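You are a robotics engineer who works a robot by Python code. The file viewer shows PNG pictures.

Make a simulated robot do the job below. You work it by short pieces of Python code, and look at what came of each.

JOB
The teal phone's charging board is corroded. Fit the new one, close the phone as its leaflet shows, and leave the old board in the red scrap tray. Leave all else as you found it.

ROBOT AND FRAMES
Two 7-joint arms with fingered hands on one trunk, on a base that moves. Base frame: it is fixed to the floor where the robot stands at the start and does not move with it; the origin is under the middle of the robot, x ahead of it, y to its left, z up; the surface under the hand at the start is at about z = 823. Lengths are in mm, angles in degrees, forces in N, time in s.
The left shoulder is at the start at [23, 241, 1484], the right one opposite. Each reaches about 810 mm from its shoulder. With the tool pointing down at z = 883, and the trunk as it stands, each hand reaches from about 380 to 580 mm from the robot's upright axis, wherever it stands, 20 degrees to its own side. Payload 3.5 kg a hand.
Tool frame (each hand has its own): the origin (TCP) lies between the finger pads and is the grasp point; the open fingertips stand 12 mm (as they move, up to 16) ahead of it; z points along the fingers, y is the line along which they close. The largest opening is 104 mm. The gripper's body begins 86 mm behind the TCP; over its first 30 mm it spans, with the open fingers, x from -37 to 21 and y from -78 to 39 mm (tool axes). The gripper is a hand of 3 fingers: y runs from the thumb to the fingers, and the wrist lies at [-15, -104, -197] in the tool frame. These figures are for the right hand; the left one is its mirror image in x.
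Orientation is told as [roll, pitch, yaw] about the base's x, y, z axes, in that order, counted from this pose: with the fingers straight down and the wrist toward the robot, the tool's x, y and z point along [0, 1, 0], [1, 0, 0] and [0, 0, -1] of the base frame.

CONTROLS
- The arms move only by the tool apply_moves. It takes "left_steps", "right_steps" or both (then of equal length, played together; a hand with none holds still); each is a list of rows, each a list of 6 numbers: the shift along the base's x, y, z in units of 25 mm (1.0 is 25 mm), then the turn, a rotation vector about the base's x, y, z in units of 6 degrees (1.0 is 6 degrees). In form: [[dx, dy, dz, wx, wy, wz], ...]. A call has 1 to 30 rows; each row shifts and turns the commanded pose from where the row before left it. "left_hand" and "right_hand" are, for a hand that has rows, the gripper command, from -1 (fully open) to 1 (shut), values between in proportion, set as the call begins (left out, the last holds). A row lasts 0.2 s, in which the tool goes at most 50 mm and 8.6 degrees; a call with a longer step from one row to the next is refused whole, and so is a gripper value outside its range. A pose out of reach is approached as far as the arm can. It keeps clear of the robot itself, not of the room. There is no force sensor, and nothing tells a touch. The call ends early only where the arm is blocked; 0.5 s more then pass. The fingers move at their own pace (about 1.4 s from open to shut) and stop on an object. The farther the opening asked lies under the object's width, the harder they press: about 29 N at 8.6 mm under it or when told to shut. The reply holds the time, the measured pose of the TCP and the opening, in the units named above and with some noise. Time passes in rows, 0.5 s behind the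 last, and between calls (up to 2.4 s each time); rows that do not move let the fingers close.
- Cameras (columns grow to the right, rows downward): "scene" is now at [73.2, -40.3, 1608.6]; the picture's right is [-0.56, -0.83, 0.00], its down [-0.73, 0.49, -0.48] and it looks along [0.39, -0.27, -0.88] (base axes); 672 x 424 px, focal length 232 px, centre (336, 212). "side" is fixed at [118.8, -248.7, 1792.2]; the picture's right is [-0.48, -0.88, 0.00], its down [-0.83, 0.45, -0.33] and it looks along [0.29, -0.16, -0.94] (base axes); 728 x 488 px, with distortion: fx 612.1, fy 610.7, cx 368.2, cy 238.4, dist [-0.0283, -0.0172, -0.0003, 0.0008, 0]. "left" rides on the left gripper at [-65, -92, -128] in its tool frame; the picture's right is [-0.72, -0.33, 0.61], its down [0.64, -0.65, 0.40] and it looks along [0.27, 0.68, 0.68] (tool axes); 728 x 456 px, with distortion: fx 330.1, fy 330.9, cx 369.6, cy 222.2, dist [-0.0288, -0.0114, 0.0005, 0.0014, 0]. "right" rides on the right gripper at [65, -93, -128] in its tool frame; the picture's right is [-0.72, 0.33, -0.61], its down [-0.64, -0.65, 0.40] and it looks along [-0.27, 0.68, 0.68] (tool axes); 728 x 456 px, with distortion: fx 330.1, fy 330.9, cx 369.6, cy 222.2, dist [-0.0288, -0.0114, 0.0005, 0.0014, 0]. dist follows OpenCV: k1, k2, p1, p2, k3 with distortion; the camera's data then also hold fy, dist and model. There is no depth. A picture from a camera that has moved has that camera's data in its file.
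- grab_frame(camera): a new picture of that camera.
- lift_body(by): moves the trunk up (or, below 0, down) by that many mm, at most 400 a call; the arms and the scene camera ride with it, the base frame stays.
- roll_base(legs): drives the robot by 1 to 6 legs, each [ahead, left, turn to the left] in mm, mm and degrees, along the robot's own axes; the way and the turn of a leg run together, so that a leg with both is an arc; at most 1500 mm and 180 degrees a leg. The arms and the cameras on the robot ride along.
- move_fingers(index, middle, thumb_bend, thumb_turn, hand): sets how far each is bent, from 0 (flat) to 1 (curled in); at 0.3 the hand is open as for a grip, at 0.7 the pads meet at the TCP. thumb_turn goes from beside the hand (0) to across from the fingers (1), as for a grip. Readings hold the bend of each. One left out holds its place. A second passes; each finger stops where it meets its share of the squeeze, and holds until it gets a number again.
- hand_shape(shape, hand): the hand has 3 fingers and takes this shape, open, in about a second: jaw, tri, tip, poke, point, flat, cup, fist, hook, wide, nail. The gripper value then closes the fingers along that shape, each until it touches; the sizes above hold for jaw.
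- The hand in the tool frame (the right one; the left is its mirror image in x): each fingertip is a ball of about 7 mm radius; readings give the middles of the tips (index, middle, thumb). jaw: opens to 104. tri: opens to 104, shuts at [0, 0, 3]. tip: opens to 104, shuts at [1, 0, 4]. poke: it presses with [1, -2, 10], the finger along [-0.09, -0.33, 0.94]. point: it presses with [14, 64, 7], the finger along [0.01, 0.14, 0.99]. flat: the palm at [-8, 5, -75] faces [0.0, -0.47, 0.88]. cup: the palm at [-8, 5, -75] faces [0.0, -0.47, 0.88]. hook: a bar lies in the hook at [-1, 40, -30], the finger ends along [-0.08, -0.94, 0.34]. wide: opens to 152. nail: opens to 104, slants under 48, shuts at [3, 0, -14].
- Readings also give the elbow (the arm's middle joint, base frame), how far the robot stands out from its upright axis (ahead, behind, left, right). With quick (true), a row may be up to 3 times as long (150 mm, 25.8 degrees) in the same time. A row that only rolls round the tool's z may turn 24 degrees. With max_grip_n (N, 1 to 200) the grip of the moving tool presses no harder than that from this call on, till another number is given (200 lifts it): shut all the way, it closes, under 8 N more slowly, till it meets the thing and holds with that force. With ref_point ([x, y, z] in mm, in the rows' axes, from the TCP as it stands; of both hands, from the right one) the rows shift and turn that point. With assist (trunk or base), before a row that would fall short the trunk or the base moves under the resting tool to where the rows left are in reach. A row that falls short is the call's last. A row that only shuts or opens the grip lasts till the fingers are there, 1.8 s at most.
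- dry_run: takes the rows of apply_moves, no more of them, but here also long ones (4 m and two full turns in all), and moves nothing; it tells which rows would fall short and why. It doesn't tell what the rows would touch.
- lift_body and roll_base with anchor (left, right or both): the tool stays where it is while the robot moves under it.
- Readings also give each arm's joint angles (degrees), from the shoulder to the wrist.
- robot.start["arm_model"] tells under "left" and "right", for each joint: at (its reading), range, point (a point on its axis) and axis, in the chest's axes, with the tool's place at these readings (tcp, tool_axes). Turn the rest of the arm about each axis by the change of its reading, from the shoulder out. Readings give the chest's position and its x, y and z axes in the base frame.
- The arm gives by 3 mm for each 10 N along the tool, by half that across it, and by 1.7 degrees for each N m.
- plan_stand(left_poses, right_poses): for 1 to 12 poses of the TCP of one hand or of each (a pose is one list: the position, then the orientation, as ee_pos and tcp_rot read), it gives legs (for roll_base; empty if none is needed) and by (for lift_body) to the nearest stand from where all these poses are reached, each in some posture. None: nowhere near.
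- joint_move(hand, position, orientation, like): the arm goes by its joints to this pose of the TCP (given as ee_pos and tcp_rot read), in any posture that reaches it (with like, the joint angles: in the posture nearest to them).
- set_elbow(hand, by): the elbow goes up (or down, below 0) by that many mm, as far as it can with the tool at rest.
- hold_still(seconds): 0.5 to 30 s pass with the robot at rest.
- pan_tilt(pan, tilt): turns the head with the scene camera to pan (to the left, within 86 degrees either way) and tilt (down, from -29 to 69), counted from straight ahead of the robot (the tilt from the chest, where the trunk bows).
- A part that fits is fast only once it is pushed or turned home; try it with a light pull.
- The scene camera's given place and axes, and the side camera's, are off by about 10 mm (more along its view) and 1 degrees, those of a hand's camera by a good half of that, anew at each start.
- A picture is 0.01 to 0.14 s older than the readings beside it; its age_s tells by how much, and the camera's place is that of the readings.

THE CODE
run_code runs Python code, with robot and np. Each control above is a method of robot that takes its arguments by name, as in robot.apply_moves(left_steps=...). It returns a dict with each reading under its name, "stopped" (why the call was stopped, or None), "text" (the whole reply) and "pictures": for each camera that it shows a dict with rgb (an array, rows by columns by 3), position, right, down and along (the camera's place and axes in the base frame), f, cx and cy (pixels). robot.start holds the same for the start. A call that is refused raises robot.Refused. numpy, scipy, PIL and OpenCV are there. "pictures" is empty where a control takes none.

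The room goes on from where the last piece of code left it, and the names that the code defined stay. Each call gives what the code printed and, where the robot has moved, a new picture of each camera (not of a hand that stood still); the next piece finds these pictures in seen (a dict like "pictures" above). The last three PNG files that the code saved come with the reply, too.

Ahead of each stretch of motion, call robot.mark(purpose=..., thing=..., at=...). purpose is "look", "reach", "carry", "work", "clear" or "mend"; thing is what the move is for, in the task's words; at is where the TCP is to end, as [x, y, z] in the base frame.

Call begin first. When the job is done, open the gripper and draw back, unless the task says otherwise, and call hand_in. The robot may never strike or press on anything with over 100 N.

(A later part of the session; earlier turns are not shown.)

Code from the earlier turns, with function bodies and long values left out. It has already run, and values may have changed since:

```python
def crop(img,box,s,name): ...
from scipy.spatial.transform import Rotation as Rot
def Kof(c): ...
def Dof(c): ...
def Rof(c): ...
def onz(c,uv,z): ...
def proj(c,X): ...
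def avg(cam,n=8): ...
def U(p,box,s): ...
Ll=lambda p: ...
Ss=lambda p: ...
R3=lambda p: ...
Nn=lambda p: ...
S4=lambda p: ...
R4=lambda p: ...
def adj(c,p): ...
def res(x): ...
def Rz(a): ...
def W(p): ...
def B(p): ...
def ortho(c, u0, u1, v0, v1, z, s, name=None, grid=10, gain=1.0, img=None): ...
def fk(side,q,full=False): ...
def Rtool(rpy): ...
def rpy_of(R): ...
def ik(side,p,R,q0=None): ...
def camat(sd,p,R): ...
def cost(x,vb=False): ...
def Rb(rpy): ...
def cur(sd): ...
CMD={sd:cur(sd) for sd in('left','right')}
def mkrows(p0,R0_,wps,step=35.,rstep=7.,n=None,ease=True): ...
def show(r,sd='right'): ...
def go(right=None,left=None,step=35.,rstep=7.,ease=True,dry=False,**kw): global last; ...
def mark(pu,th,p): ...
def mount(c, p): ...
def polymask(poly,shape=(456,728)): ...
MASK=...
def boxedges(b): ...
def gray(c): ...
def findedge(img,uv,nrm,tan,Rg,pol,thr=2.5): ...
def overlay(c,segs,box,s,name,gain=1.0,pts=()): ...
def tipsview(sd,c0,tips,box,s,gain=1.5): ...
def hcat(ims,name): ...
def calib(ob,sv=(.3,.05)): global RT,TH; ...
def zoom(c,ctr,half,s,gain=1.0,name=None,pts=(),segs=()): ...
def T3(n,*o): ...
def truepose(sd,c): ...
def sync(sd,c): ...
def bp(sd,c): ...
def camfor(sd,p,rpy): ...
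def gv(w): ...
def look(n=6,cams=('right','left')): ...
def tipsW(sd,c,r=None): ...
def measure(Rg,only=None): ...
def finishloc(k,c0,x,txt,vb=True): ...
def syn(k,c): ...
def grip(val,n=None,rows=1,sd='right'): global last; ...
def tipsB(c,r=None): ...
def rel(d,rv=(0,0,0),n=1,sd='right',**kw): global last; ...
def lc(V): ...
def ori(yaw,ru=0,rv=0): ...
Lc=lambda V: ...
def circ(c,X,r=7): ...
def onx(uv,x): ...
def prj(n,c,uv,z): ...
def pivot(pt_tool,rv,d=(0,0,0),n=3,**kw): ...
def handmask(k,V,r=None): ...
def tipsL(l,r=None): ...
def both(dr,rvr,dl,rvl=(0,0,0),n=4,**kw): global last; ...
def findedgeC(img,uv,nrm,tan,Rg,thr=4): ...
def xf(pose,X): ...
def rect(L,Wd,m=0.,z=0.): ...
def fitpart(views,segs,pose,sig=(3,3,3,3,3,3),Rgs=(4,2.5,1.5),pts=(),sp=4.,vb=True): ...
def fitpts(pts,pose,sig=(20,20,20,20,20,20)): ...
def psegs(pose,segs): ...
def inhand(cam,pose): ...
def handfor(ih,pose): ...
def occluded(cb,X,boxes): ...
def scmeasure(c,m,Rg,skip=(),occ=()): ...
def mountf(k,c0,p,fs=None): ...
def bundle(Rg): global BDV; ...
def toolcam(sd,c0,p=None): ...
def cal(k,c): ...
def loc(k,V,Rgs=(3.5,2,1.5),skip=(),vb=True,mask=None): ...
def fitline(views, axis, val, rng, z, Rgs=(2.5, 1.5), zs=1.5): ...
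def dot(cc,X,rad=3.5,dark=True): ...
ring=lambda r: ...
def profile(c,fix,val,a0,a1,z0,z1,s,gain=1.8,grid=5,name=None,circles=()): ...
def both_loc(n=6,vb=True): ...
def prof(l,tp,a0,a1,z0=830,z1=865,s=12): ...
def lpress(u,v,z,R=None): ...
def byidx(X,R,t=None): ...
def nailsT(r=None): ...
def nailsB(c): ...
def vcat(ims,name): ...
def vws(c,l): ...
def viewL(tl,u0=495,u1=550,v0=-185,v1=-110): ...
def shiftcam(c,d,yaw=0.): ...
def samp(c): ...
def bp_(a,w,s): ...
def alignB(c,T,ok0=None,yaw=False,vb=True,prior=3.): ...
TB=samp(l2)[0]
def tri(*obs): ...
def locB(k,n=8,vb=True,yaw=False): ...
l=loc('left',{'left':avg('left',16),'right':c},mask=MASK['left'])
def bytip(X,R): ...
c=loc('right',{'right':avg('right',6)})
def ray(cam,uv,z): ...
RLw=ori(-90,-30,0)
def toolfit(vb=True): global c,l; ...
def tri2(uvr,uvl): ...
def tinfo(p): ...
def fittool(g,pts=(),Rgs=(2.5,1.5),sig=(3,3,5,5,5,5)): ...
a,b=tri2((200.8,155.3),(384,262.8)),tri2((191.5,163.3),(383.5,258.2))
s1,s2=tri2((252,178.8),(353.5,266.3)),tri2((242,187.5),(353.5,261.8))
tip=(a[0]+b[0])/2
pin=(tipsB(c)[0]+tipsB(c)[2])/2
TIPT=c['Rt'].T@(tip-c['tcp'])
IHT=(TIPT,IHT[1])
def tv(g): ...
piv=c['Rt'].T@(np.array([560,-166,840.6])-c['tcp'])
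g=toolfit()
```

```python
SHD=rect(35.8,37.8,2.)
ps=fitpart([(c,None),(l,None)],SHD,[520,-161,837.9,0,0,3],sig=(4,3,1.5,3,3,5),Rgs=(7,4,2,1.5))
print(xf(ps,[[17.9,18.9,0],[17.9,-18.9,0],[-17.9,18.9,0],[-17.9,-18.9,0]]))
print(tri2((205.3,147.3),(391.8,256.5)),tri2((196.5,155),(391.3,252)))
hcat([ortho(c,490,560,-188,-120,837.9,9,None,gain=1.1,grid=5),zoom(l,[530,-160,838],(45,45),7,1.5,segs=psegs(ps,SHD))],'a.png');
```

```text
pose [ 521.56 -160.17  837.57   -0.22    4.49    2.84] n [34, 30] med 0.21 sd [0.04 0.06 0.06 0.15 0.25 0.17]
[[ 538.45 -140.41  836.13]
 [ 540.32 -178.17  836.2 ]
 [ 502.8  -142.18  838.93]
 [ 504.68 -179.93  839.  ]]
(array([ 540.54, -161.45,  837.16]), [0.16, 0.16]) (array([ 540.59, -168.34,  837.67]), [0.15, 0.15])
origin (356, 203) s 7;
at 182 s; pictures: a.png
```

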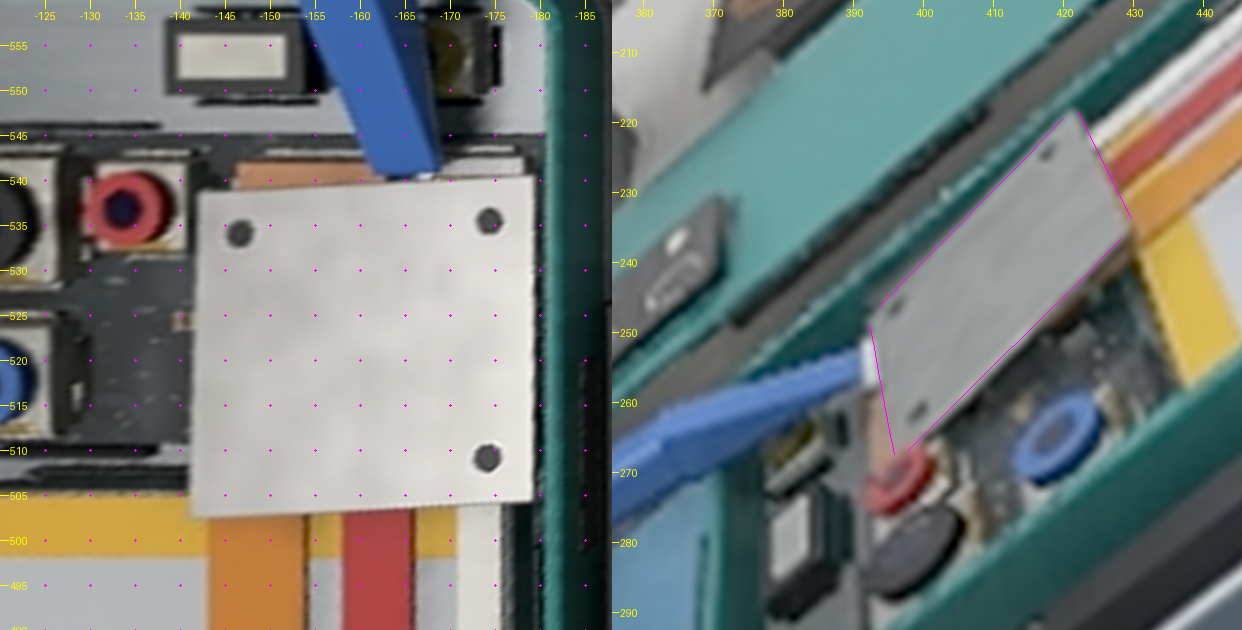

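```python
syn('right',c); tip=np.array([540.55,-164.9,837.1]); TIPT=c['Rt'].T@(tip-c['tcp']); IHT=(TIPT,IHT[1]); print(TIPT)
R2=Rot.from_rotvec(np.radians([0,-6,0])).as_matrix()@c['Rt']
mark('work','shield',bytip([528.5,-162.5,835],R2)[0])
r=go(right=[bytip([540.8,-164.5,835.0],R2),bytip([529.0,-162.5,834.9],R2)],step=4,rstep=3,ease=False)
g=toolfit(); print(g[:3])
ps=fitpart([(c,None),(l,None)],SHD,[512,-160,837.9,0,0,0],sig=(4,3,1.5,3,3,5),Rgs=(7,4,2,1.5))
hcat([ortho(c,485,555,-188,-120,837.9,9,None,gain=1.1,grid=5),zoom(l,[520,-160,838],(45,45),7,1.5,segs=psegs(ps,SHD))],'a.png');
```

```text
[96.34 -7.08 -1.48]
right t 183.6 bench [ 622.75 -157.38  855.  ] [-13.8   -2.4   89.72] w 2.7 tips [[5.2, 7.2, -13.1], [-8.9, -3.3, -59.0], [2.6, -11.5, -15.1]] bend [0.75, 1.0, 0.5, 1.0] stop None []
right n 12 med 0.07 sd [0.26 0.23 0.37] TCP [ 622.46 -157.38  856.67] [-13.89  -2.25  89.74] -cmd [-0.38 -0.88 -0.42]
left n 97 med 0.10 sd [0.32 0.16 0.42] TCP [530.08 -58.33 869.74] [  0.09 -29.91 -89.91] -cmd [ 0.08 -0.33 -2.26]
[ 528.56 -163.17  834.7 ]
pose [ 512.85 -160.83  837.6    -0.02   -0.73    2.54] n [34, 34] med 0.22 sd [0.04 0.07 0.07 0.16 0.28 0.16]
origin (365, 195) s 7;
at 184 s; pictures: scene, right, side, a.png
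```

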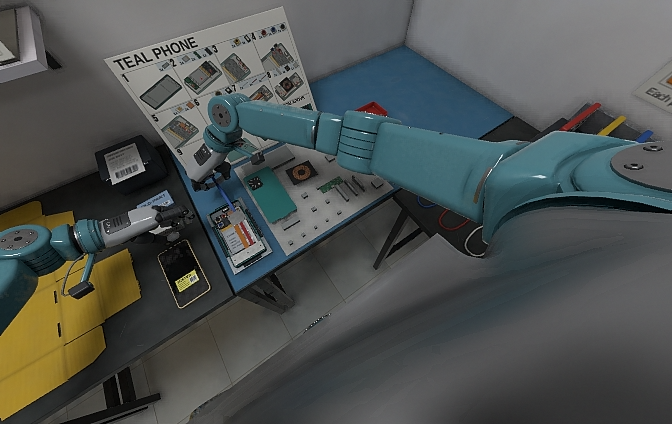

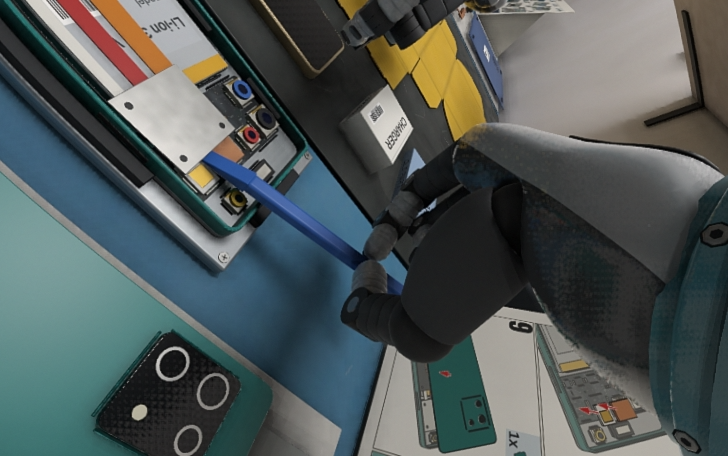

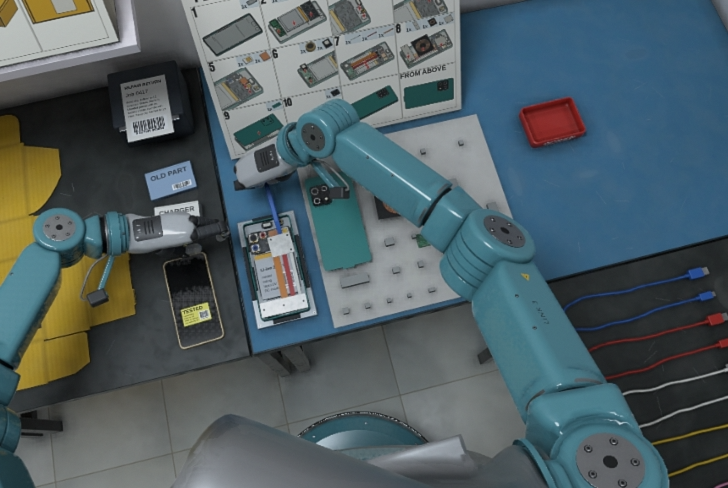

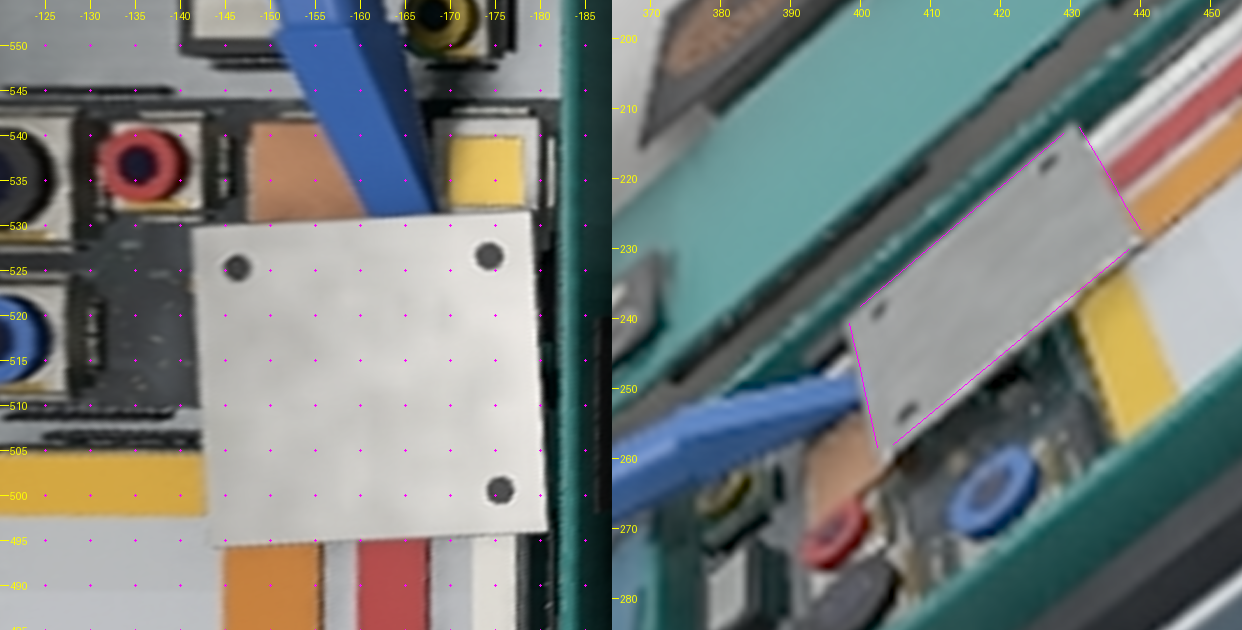

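```python
syn('right',c); PSH=ps.copy()
R3=Rot.from_rotvec(np.radians([0,-0.5,-3])).as_matrix()@c['Rt']
mark('reach','bottom bracket',bytip([428,-135,843],R3)[0])
pl=B(CMD['left'][0]); t0=c['tcp']+c['Rt']@TIPT
r=go(right=[bytip(t0+[5,0,3],c['Rt']),bytip(t0+[4,0,16],c['Rt']),bytip([490,-156,853],R3),bytip([435,-138,851],R3),bytip([428,-135,845],R3)],left=[([425,-58,872],RLw),([425,-58,872],RLw),([425,-58,872],RLw)],step=24,dry=True)
r=go(right=[bytip(t0+[5,0,3],c['Rt']),bytip(t0+[4,0,16],c['Rt']),bytip([510,-160,853],R3)],left=[([425,-56,872],RLw)],step=30)
r=go(right=[bytip([440,-140,851],R3),bytip([428,-135,845],R3)],step=28)
g=toolfit(); print(g[:3])
c=alignB(c,TB,prior=1.5); g[:3]=c['tcp']+c['Rt']@TIPT
tv(g)
```

```text
7 every row is in reach
left fingertips at the last pose, as now bent (base frame): [[390.0, -178.0, 895.0], [412.0, -141.0, 909.0], [403.0, -135.0, 870.0]]
right fingertips at the last pose, as now bent (base frame): [[464.0, -253.0, 879.0], [462.0, -265.0, 926.0], [460.0, -271.0, 880.0]]
right t 185.0 bench [ 602.77 -158.12  873.9 ] [-14.2   -2.5   86.72] w 2.7 tips [[5.2, 7.2, -13.1], [-8.9, -3.3, -59.0], [2.6, -11.5, -15.1]] bend [0.75, 1.0, 0.5, 1.0] stop None []
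left t 185.0 bench [425.02 -55.87 866.7 ] [  0.2  -29.9  -89.88] w 35.8 tips [[-2.5, 25.1, -14.0], [9.6, -4.9, -47.4], [-1.5, -26.6, -15.0]] bend [0.67, 0.93, 0.48, 1.0] stop None []
right t 186.4 bench [ 521.98 -131.49  869.3 ] [-14.2   -2.5   86.72] w 0.0 tips [[4.7, 5.0, -14.1], [-8.9, -3.3, -59.0], [3.3, -8.1, -15.5]] bend [0.77, 1.0, 1.0, 1.0] stop None []
right n 14 med 0.04 sd [0.27 0.46 0.46] TCP [ 520.79 -134.47  869.25] [-14.26  -2.51  86.7 ] -cmd [-1.09 -0.34  1.47]
left n 93 med 0.11 sd [0.23 0.25 0.52] TCP [425.45 -56.23 867.1 ] [  0.07 -30.   -89.93] -cmd [ 0.45 -0.23 -4.9 ]
[ 426.86 -135.16  846.66]
batt fit d [ 0.18  1.22  0.48 -0.  ] rms 0.21 used 0.90
origin (164, 115) s 7; origin (342, 211) s 7;
at 187 s; pictures: scene, right, left, side, a.png
```

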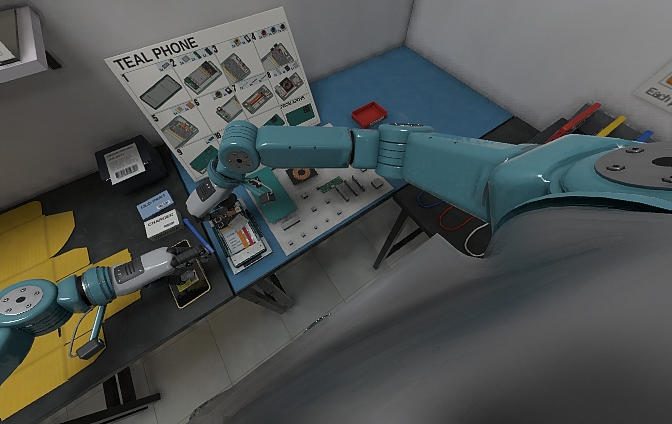

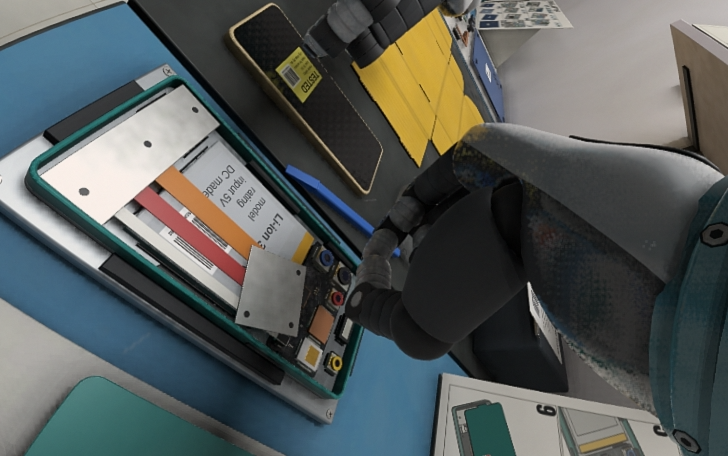

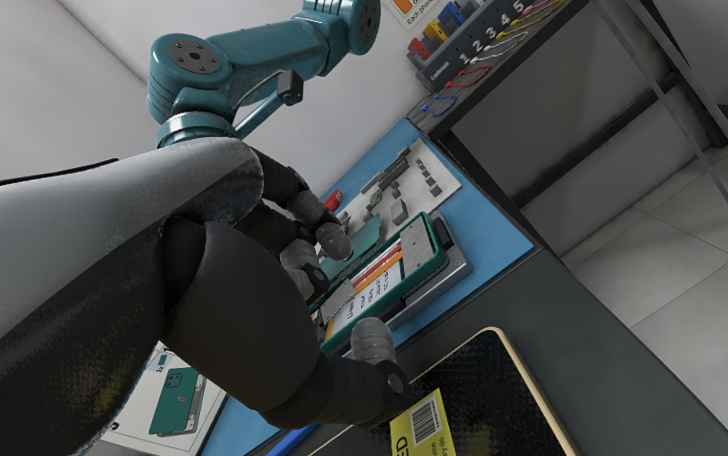

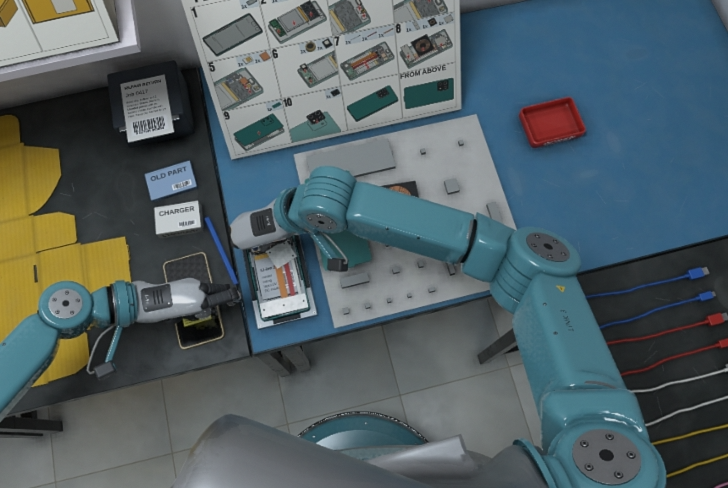

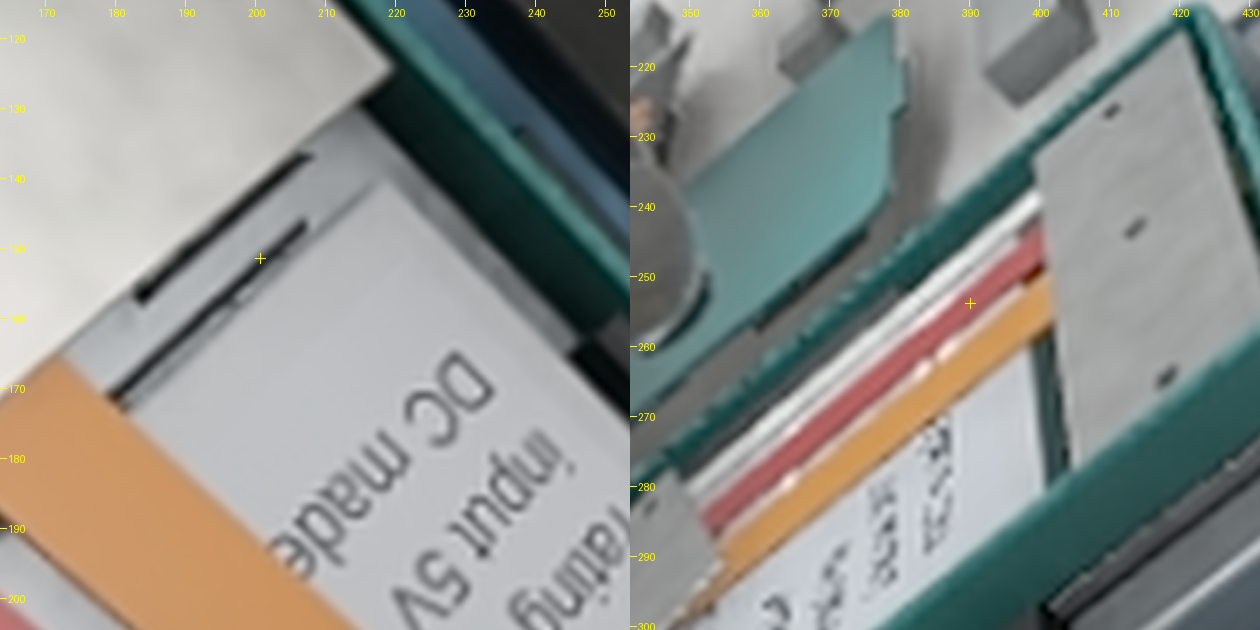

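```python
s=avg('side',6)
c=locB('right')
ortho(c,380,640,-190,60,826,3.6,'a.png',gain=1.7,grid=10)
zoom(s,(225,260),(75,75),6,1.5,'b.png')
ortho(c,390,570,-190,-98,837,6,'c.png',gain=1.2,grid=5);
```

```text
batt fit d [0.21 1.17 1.43 0.  ] rms 0.22 used 0.90
right TCP [ 521.02 -133.38  869.75] [-14.25  -2.51  86.72] -cmd [-0.86  0.74  1.97]
origin (150, 185) s 6;
at 187 s; pictures: a.png, b.png, c.png
```

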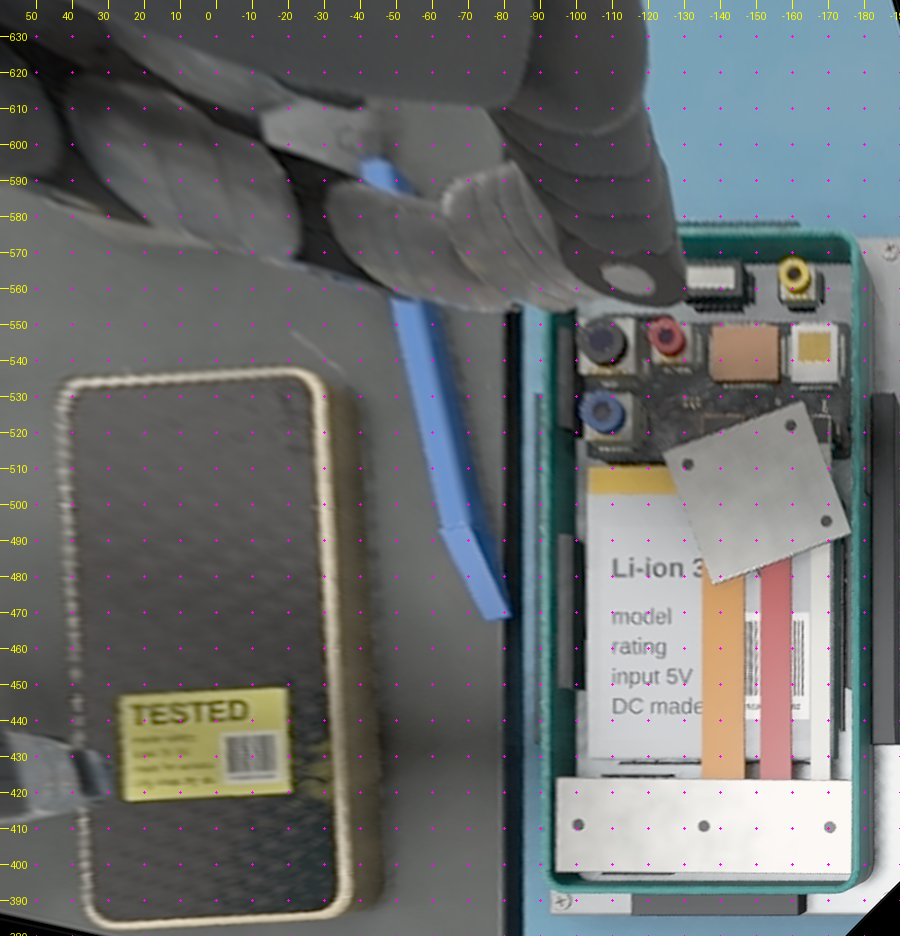

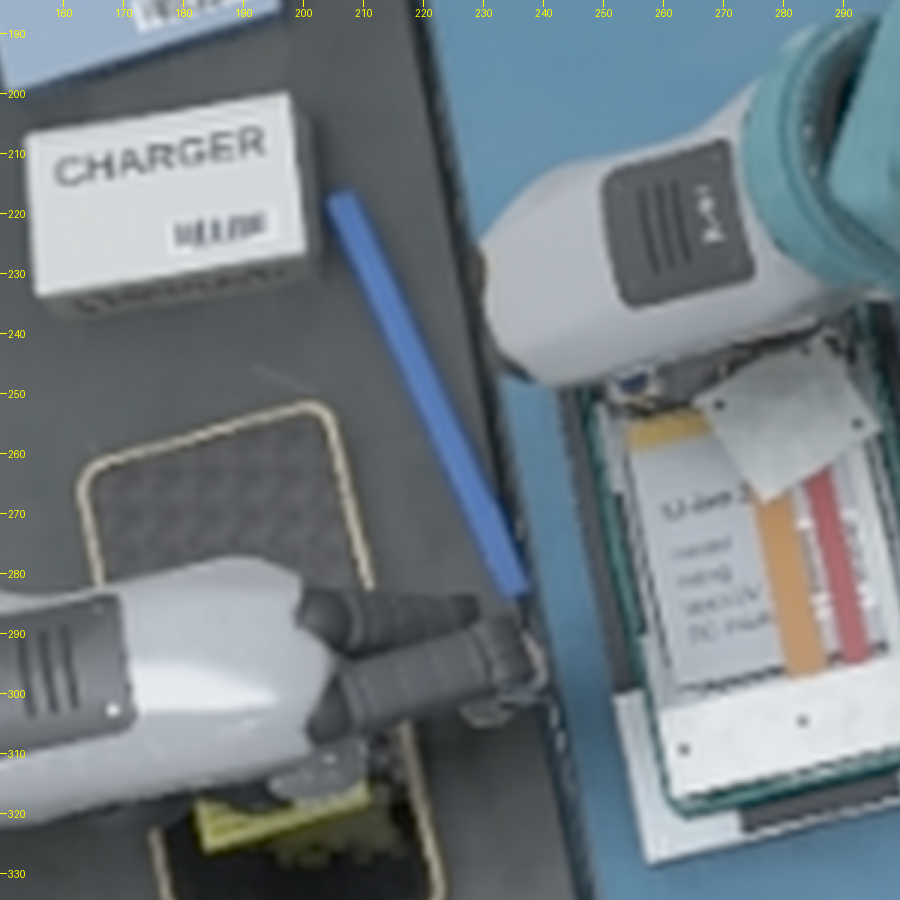

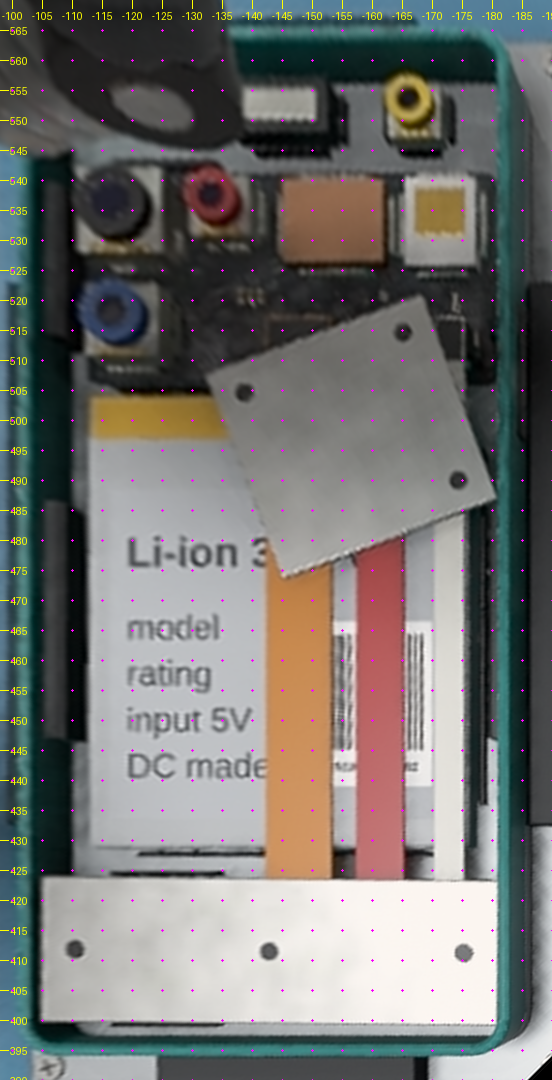

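```python
ps=fitpart([(c,None)],SHD,[497.3,-156.3,837.5,0,0,20],sig=(3,3,.4,1.5,1.5,5),Rgs=(5,3,1.5)); print(xf(ps,[[17.9,18.9,0],[17.9,-18.9,0],[-17.9,18.9,0],[-17.9,-18.9,0]]))
syn('right',c)
tth=np.array([1.0,-29.3,-14.7]); R=ori(5,0,0.7)
p=np.array([468.3,-155,850.5])-R@tth; print(p,p+R@[1,28.6,-13.9])
mark('reach','shield',p)
r=go(right=[([505,-150,862],ori(30,0,-3)),(p+[0,0,8],R),(p,R)],right_hand=gv(43),max_grip_n=4,step=25,rstep=7.5)
c=locB('right'); tp=tipsB(c); print(tp[0],tp[2])
ortho(c,450,550,-188,-105,837.5,8,'a.png',gain=1.2,grid=5);
```

```text
pose [ 496.77 -157.16  837.97    0.46   -0.2    20.66] n [34] med 0.12 sd [0.17 0.17 0.31 0.4  0.27 0.23]
[[ 506.85 -133.16  838.19]
 [ 520.19 -168.53  837.92]
 [ 473.35 -145.79  838.02]
 [ 486.69 -181.16  837.74]]
[ 497.39 -153.44  835.44] [ 525.97 -149.95  849.  ]
right t 189.8 bench [ 498.04 -154.79  832.6 ] [0.1  0.9  5.22] w 42.2 tips [[0.6, 28.8, -14.3], [-8.6, -4.1, -47.2], [0.5, -29.0, -14.9]] bend [0.63, 0.93, 0.41, 1.0] stop None []
batt fit d [ 0.89  1.5  -0.78  0.  ] rms 0.17 used 0.93
right TCP [ 497.61 -154.93  833.31] [0.01 0.8  5.01] -cmd [ 0.21 -1.48 -2.13]
[ 526.44 -151.8   847.2 ] [ 468.89 -156.95  848.61]
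at 190 s; pictures: scene, right, side, a.png
```

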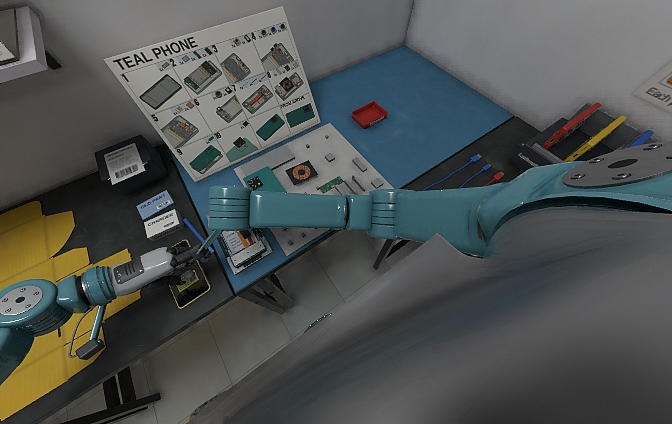

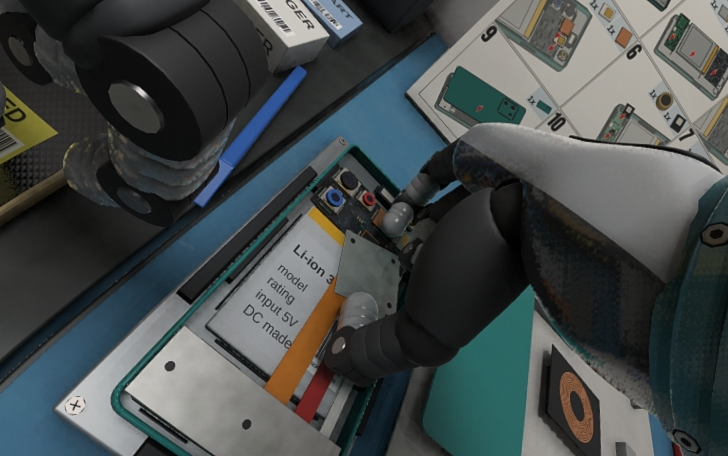

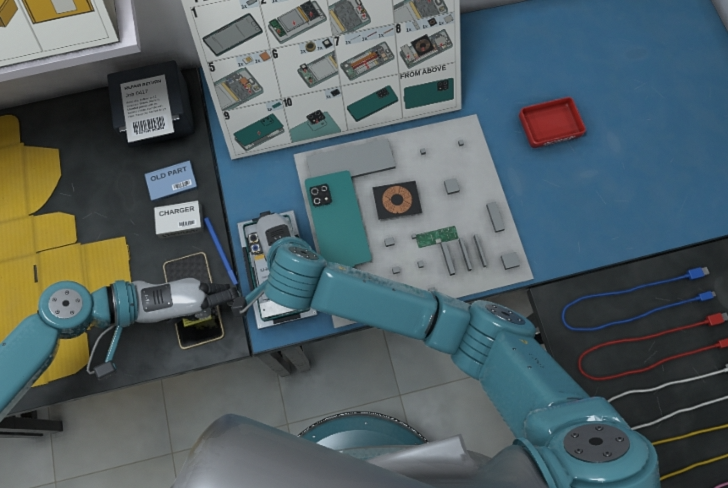

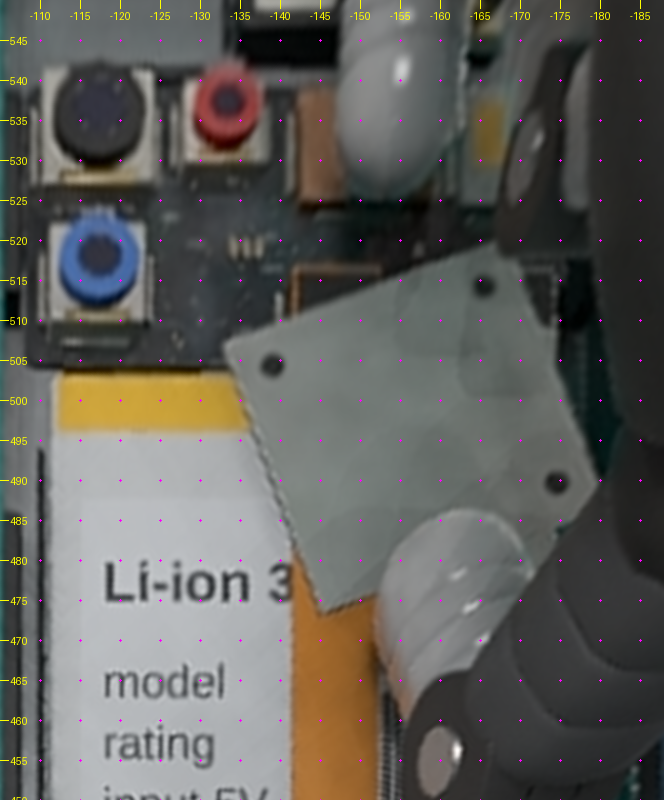

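```python
syn('right',c); pl=B(CMD['left'][0])
mark('reach','shield',c['tcp']+[12,0,-4])
r=go(right=[(c['tcp']+[0,0,-4.0],c['Rt'])],left=[(pl+[0,25,3],RLw)],step=13,ease=False)
c=locB('right'); tp=tipsB(c); print(tp[0],tp[2])
r=rel([11.5,0,844.7-tp[2,2]],n=3)
c=locB('right'); tp=tipsB(c); print(tp[0],tp[2])
ortho(c,450,550,-188,-105,837.5,8,'a.png',gain=1.2,grid=5);
```

```text
right t 190.6 bench [ 497.57 -153.78  830.  ] [-0.    0.9   5.32] w 42.2 tips [[0.6, 28.8, -14.3], [-8.6, -4.1, -47.2], [0.5, -29.0, -14.9]] bend [0.63, 0.93, 0.41, 1.0] stop None []
left t 190.6 bench [424.33 -30.19 872.  ] [  0.2  -29.9  -89.88] w 35.8 tips [[-2.5, 25.1, -14.0], [9.6, -4.9, -47.4], [-1.5, -26.6, -15.0]] bend [0.67, 0.93, 0.48, 1.0] stop None []
batt fit d [-0.25  0.04  1.1  -0.  ] rms 0.17 used 0.93
right TCP [ 498.12 -154.17  829.95] [-0.01  0.85  5.28] -cmd [0.51 0.76 0.65]
[ 526.95 -150.9   843.83] [ 469.42 -156.31  845.28]
right t 191.7 bench [ 508.1  -152.13  829.4 ] [-0.    0.9   5.32] w 43.1 tips [[0.6, 28.8, -14.3], [-8.6, -4.1, -47.2], [1.3, -30.1, -15.4]] bend [0.63, 0.93, 0.4, 1.0] stop None []
batt fit d [-0.99  1.42  1.16  0.  ] rms 0.16 used 0.94
right TCP [ 509.34 -153.04  830.2 ] [-0.07  0.96  5.19] -cmd [0.23 1.88 1.47]
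[ 538.2  -149.8   844.01] [ 479.51 -154.43  846.1 ]
at 192 s; pictures: scene, right, left, side, a.png
```

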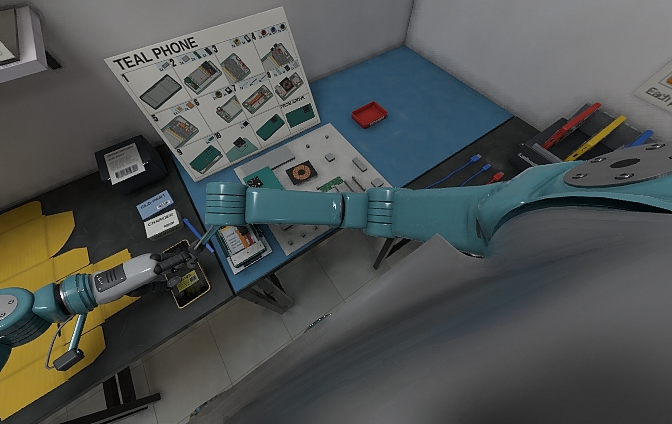

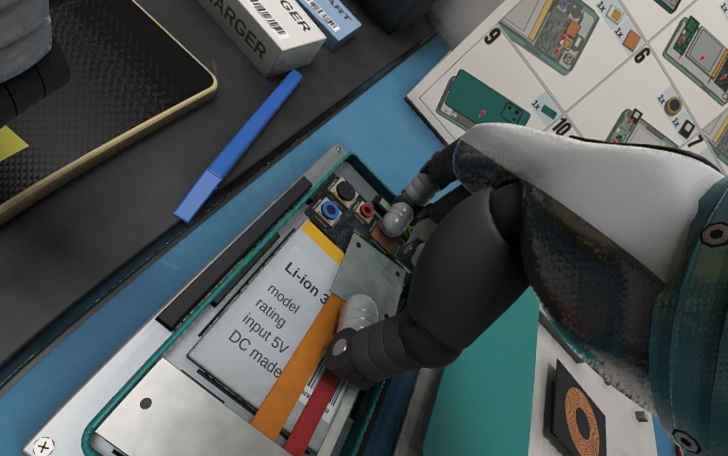

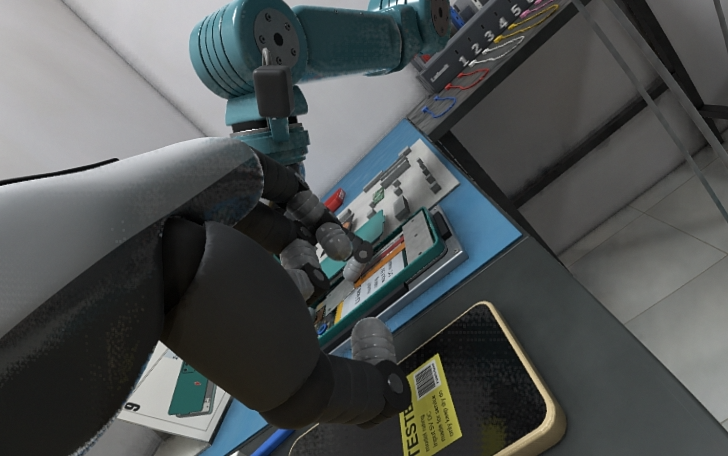

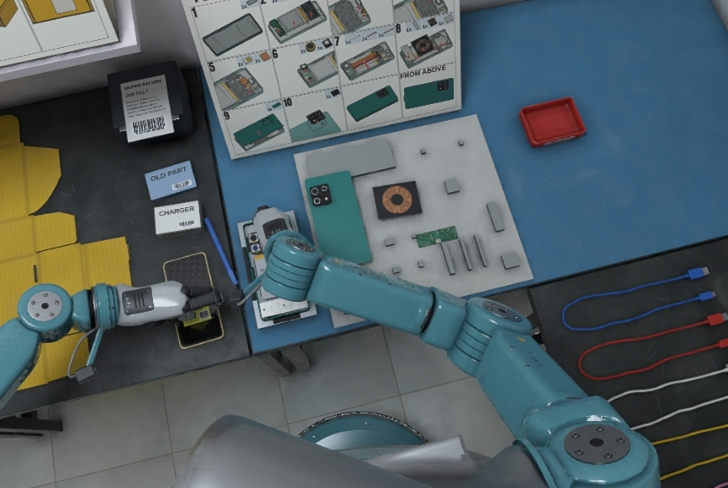

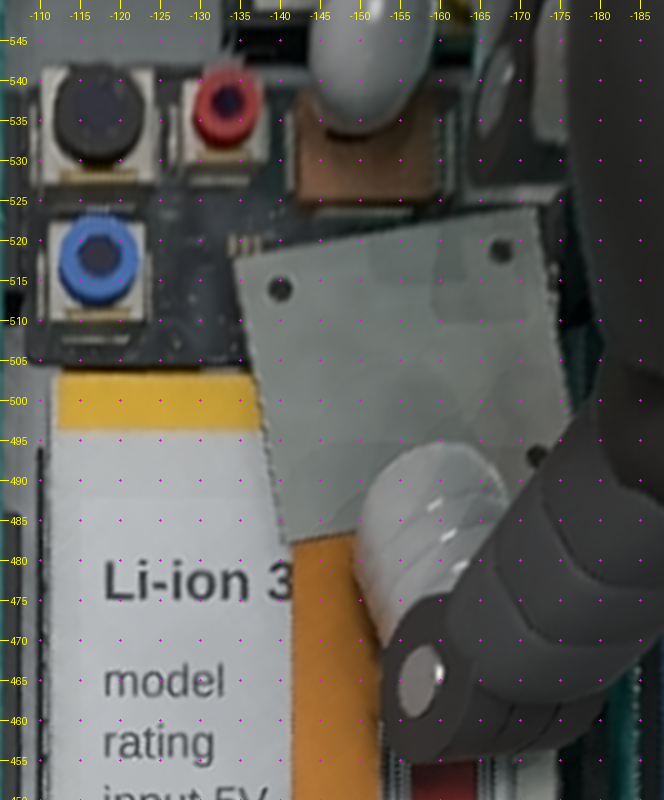

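```python
r=pivot([1,-24,-6],(0,1.1,0),d=(0,0,.4),n=1)
r=grip(1,3)
c=locB('right'); tp=tipsB(c); print(tp[0],tp[2])
def inh(ps): 
    Rp=Rot.from_rotvec(np.radians(ps[3:])).as_matrix(); print('tips in part',((tp[[0,2]]-ps[:3])@Rp).round(2).tolist())
ps=fitpart([(c,c['mask'] if c['mask'] is not None else MASK['right'])],SHD,[508.5,-155,837.8,0,0,6],sig=(3,3,.4,1.5,1.5,5),Rgs=(6,3,1.5)); inh(ps)
ortho(c,450,550,-188,-105,837.5,8,'a.png',gain=1.2,grid=5);
```

```text
right t 192.1 bench [ 508.46 -152.34  828.9 ] [0.   1.7  5.22] w 42.2 tips [[1.0, 27.6, -13.7], [-8.6, -4.1, -47.2], [1.3, -29.4, -15.0]] bend [0.63, 0.93, 0.41, 1.0] stop None []
right t 193.5 bench [ 510.89 -152.53  828.  ] [-0.1   1.4   5.32] w 30.1 tips [[2.0, 21.0, -14.5], [-9.1, -2.9, -51.6], [0.8, -25.2, -14.8]] bend [0.71, 0.96, 0.5, 1.0] stop None []
batt fit d [ 0.6  -0.01 -0.45 -0.  ] rms 0.16 used 0.94
right TCP [ 509.62 -153.5   829.75] [-0.15  1.55  5.29] -cmd [0.64 1.42 1.08]
[ 530.73 -149.5   843.68] [ 484.86 -154.95  845.23]
pose [ 508.92 -154.8   837.81   -0.15   -0.07    8.87] n [18] med 0.05 sd [0.33 0.15 0.39 0.76 0.36 0.36]
tips in part [[22.37, 1.85, 5.85], [-23.79, 3.53, 7.45]]
at 193 s; pictures: scene, right, side, a.png
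```

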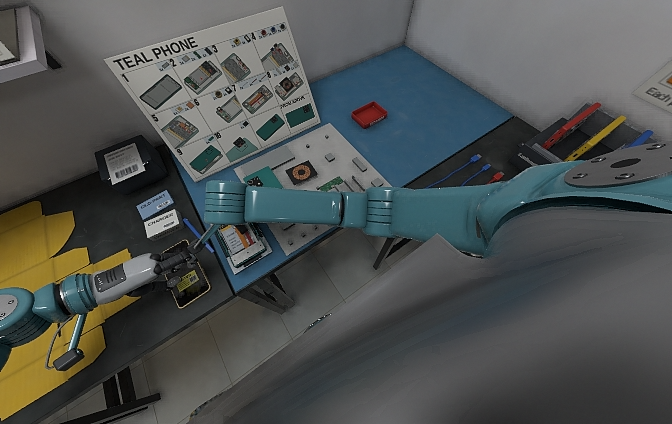

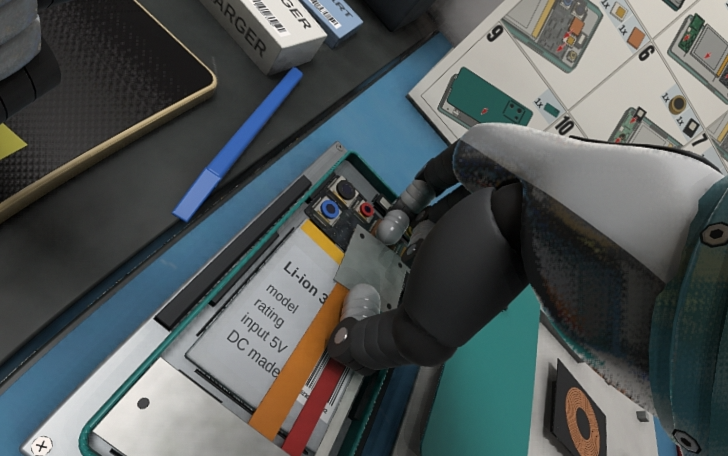

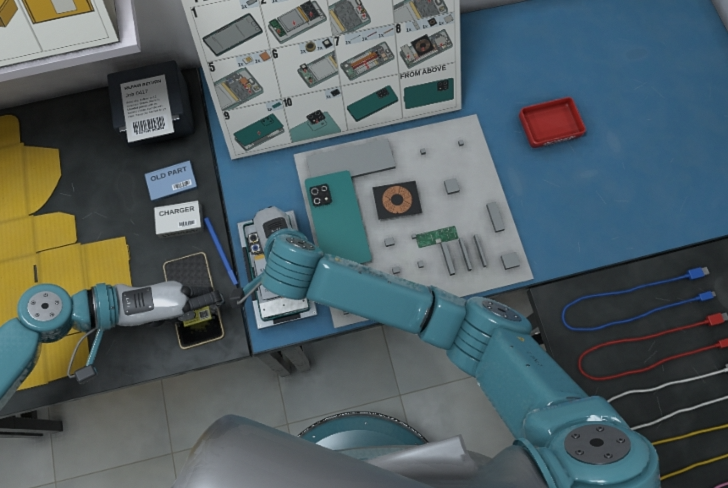

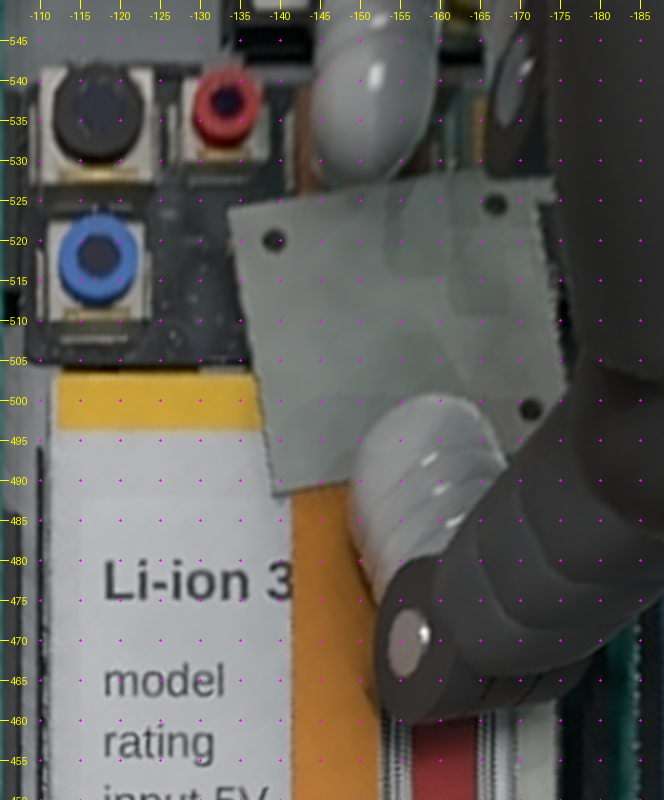

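```python
mark('carry','shield',c['tcp']+[0,0,9])
r=rel([0,0,9.5],n=2)
c=locB('right'); tp=tipsB(c); print(tp[0],tp[2])
IHS=inhand(c,ps+[0,0,c['tcp'][2]-829.75,0,0,0])
ps=fitpart([(c,MASK['right'])],SHD,ps+[0,0,c['tcp'][2]-829.75,0,0,0],sig=(1,1,1,3,3,3),Rgs=(4,3,1.5)); inh(ps)
zoom(c,ps[:3],(60,60),7,1.3,'a.png',segs=psegs(ps,SHD));
```

```text
right t 194.4 bench [ 509.36 -153.76  836.9 ] [-0.    1.7   5.32] w 27.8 tips [[1.9, 20.1, -13.9], [-9.0, -2.7, -52.9], [2.4, -23.0, -15.2]] bend [0.71, 0.97, 0.5, 1.0] stop None []
batt fit d [ 0.35  1.63 -0.1  -0.  ] rms 0.17 used 0.96
right TCP [ 510.44 -153.91  837.57] [-0.19  1.67  5.28] -cmd [ 1.46  1.02 -0.6 ]
[ 530.67 -150.08  850.87] [ 487.76 -153.54  853.42]
pose [ 509.65 -154.2   845.9    -4.04    1.     10.02] n [17] med 0.08 sd [0.6  0.22 0.77 1.27 0.55 0.39]
tips in part [[21.3, 0.04, 5.49], [-21.61, 3.95, 7.31]]
origin (313, 208) s 7;
at 194 s; pictures: scene, right, side, a.png
```

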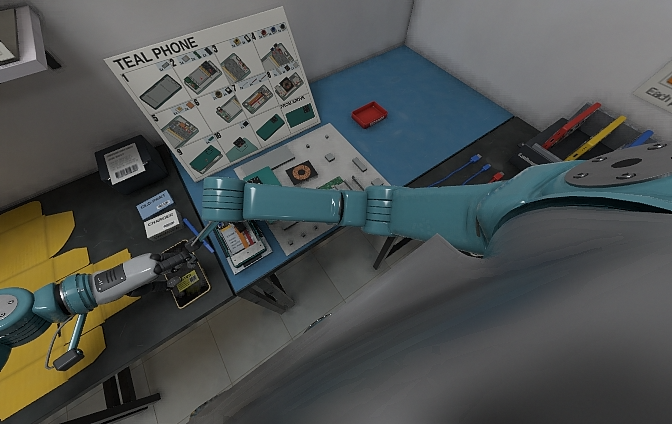

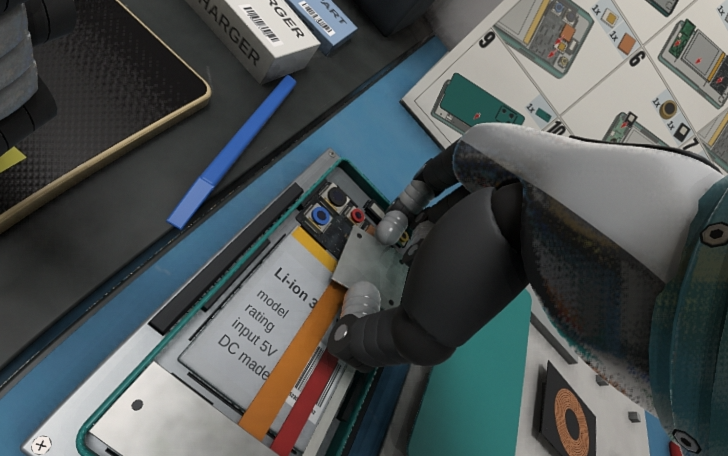

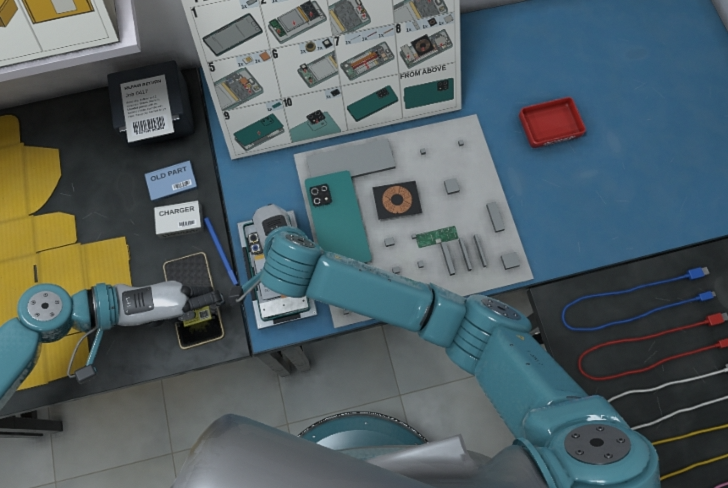

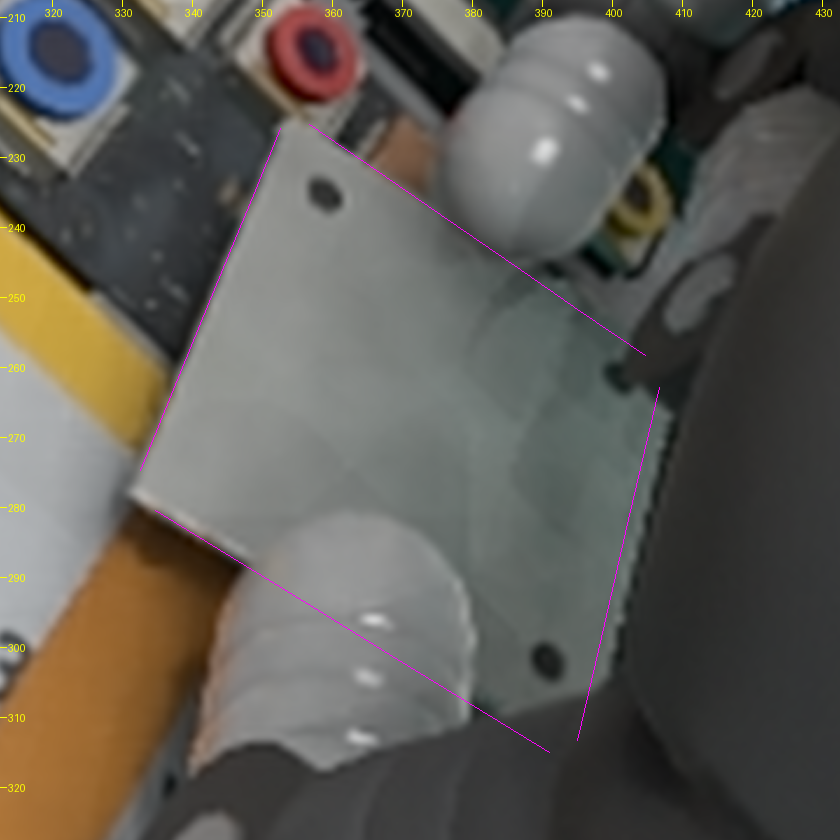

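```python
SHDOT=[[12.75,13.8,0],[12.75,-14.0,0],[-13.2,-14.0,0]]
ps=fitpart([(c,MASK['right'])],SHD[:1]+SHD[3:],ps*[1,1,1,0,1,1],sig=(1,1,1,3,3,3),Rgs=(2,1.5),pts=[(c,SHDOT,np.array([[358.8,235.5],[401,261.5],[390.7,302.2]]))]); inh(ps)
IHS=inhand(c,ps); syn('right',c)
p,R=handfor(IHS,[549,-465.3,833.1,0,0,0]); print(p,rpy_of(R))
mark('carry','shield',p)
r=go(right=[(c['tcp']+[4,-25,2],c['Rt']),(p+[-3,22,11],R),(p+[0,0,4.5],R)],step=34)
c=loc('right',{'right':avg('right',8)},skip=('C',)); tp=tipsB(c)
ps=fitpart([(c,MASK['right'])],SHD,np.r_[c['tcp']+c['Rt']@IHS[0],np.degrees(Rot.from_matrix(c['Rt']@IHS[1]).as_rotvec())],sig=(1,1,.7,3,1,2),Rgs=(3,2,1.5)); inh(ps)
zoom(c,ps[:3],(60,60),7,1.3,'a.png',segs=psegs(ps,SHD));
```

```text
pose [ 510.15 -154.32  846.32   -7.59    0.41   10.19] n [13] med 0.08 sd [0.45 0.21 0.58 0.79 0.64 0.32]
tips in part [[20.86, -0.09, 4.98], [-22.03, 3.79, 7.25]]
[ 549.52 -463.81  824.48] [ 7.39  1.22 -4.73]
right t 197.7 bench [ 548.72 -462.15  829.4 ] [ 7.6   1.5  -4.68] w 26.9 tips [[2.0, 20.2, -13.2], [-9.0, -2.7, -52.9], [2.4, -23.0, -15.2]] bend [0.71, 0.97, 0.5, 1.0] stop None []
right n 32 med 0.07 sd [0.17 0.23 0.29] TCP [ 549.31 -463.06  829.8 ] [ 7.46  1.38 -4.65] -cmd [-0.22  0.75  0.82]
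pose [ 549.63 -464.61  838.56   -2.32    0.5    -1.1 ] n [18] med 0.06 sd [0.43 0.17 0.59 0.85 0.44 0.35]
tips in part [[20.11, 0.37, 4.28], [-22.96, 3.06, 7.11]]
origin (315, 206) s 7;
at 198 s; pictures: scene, right, side, a.png
```

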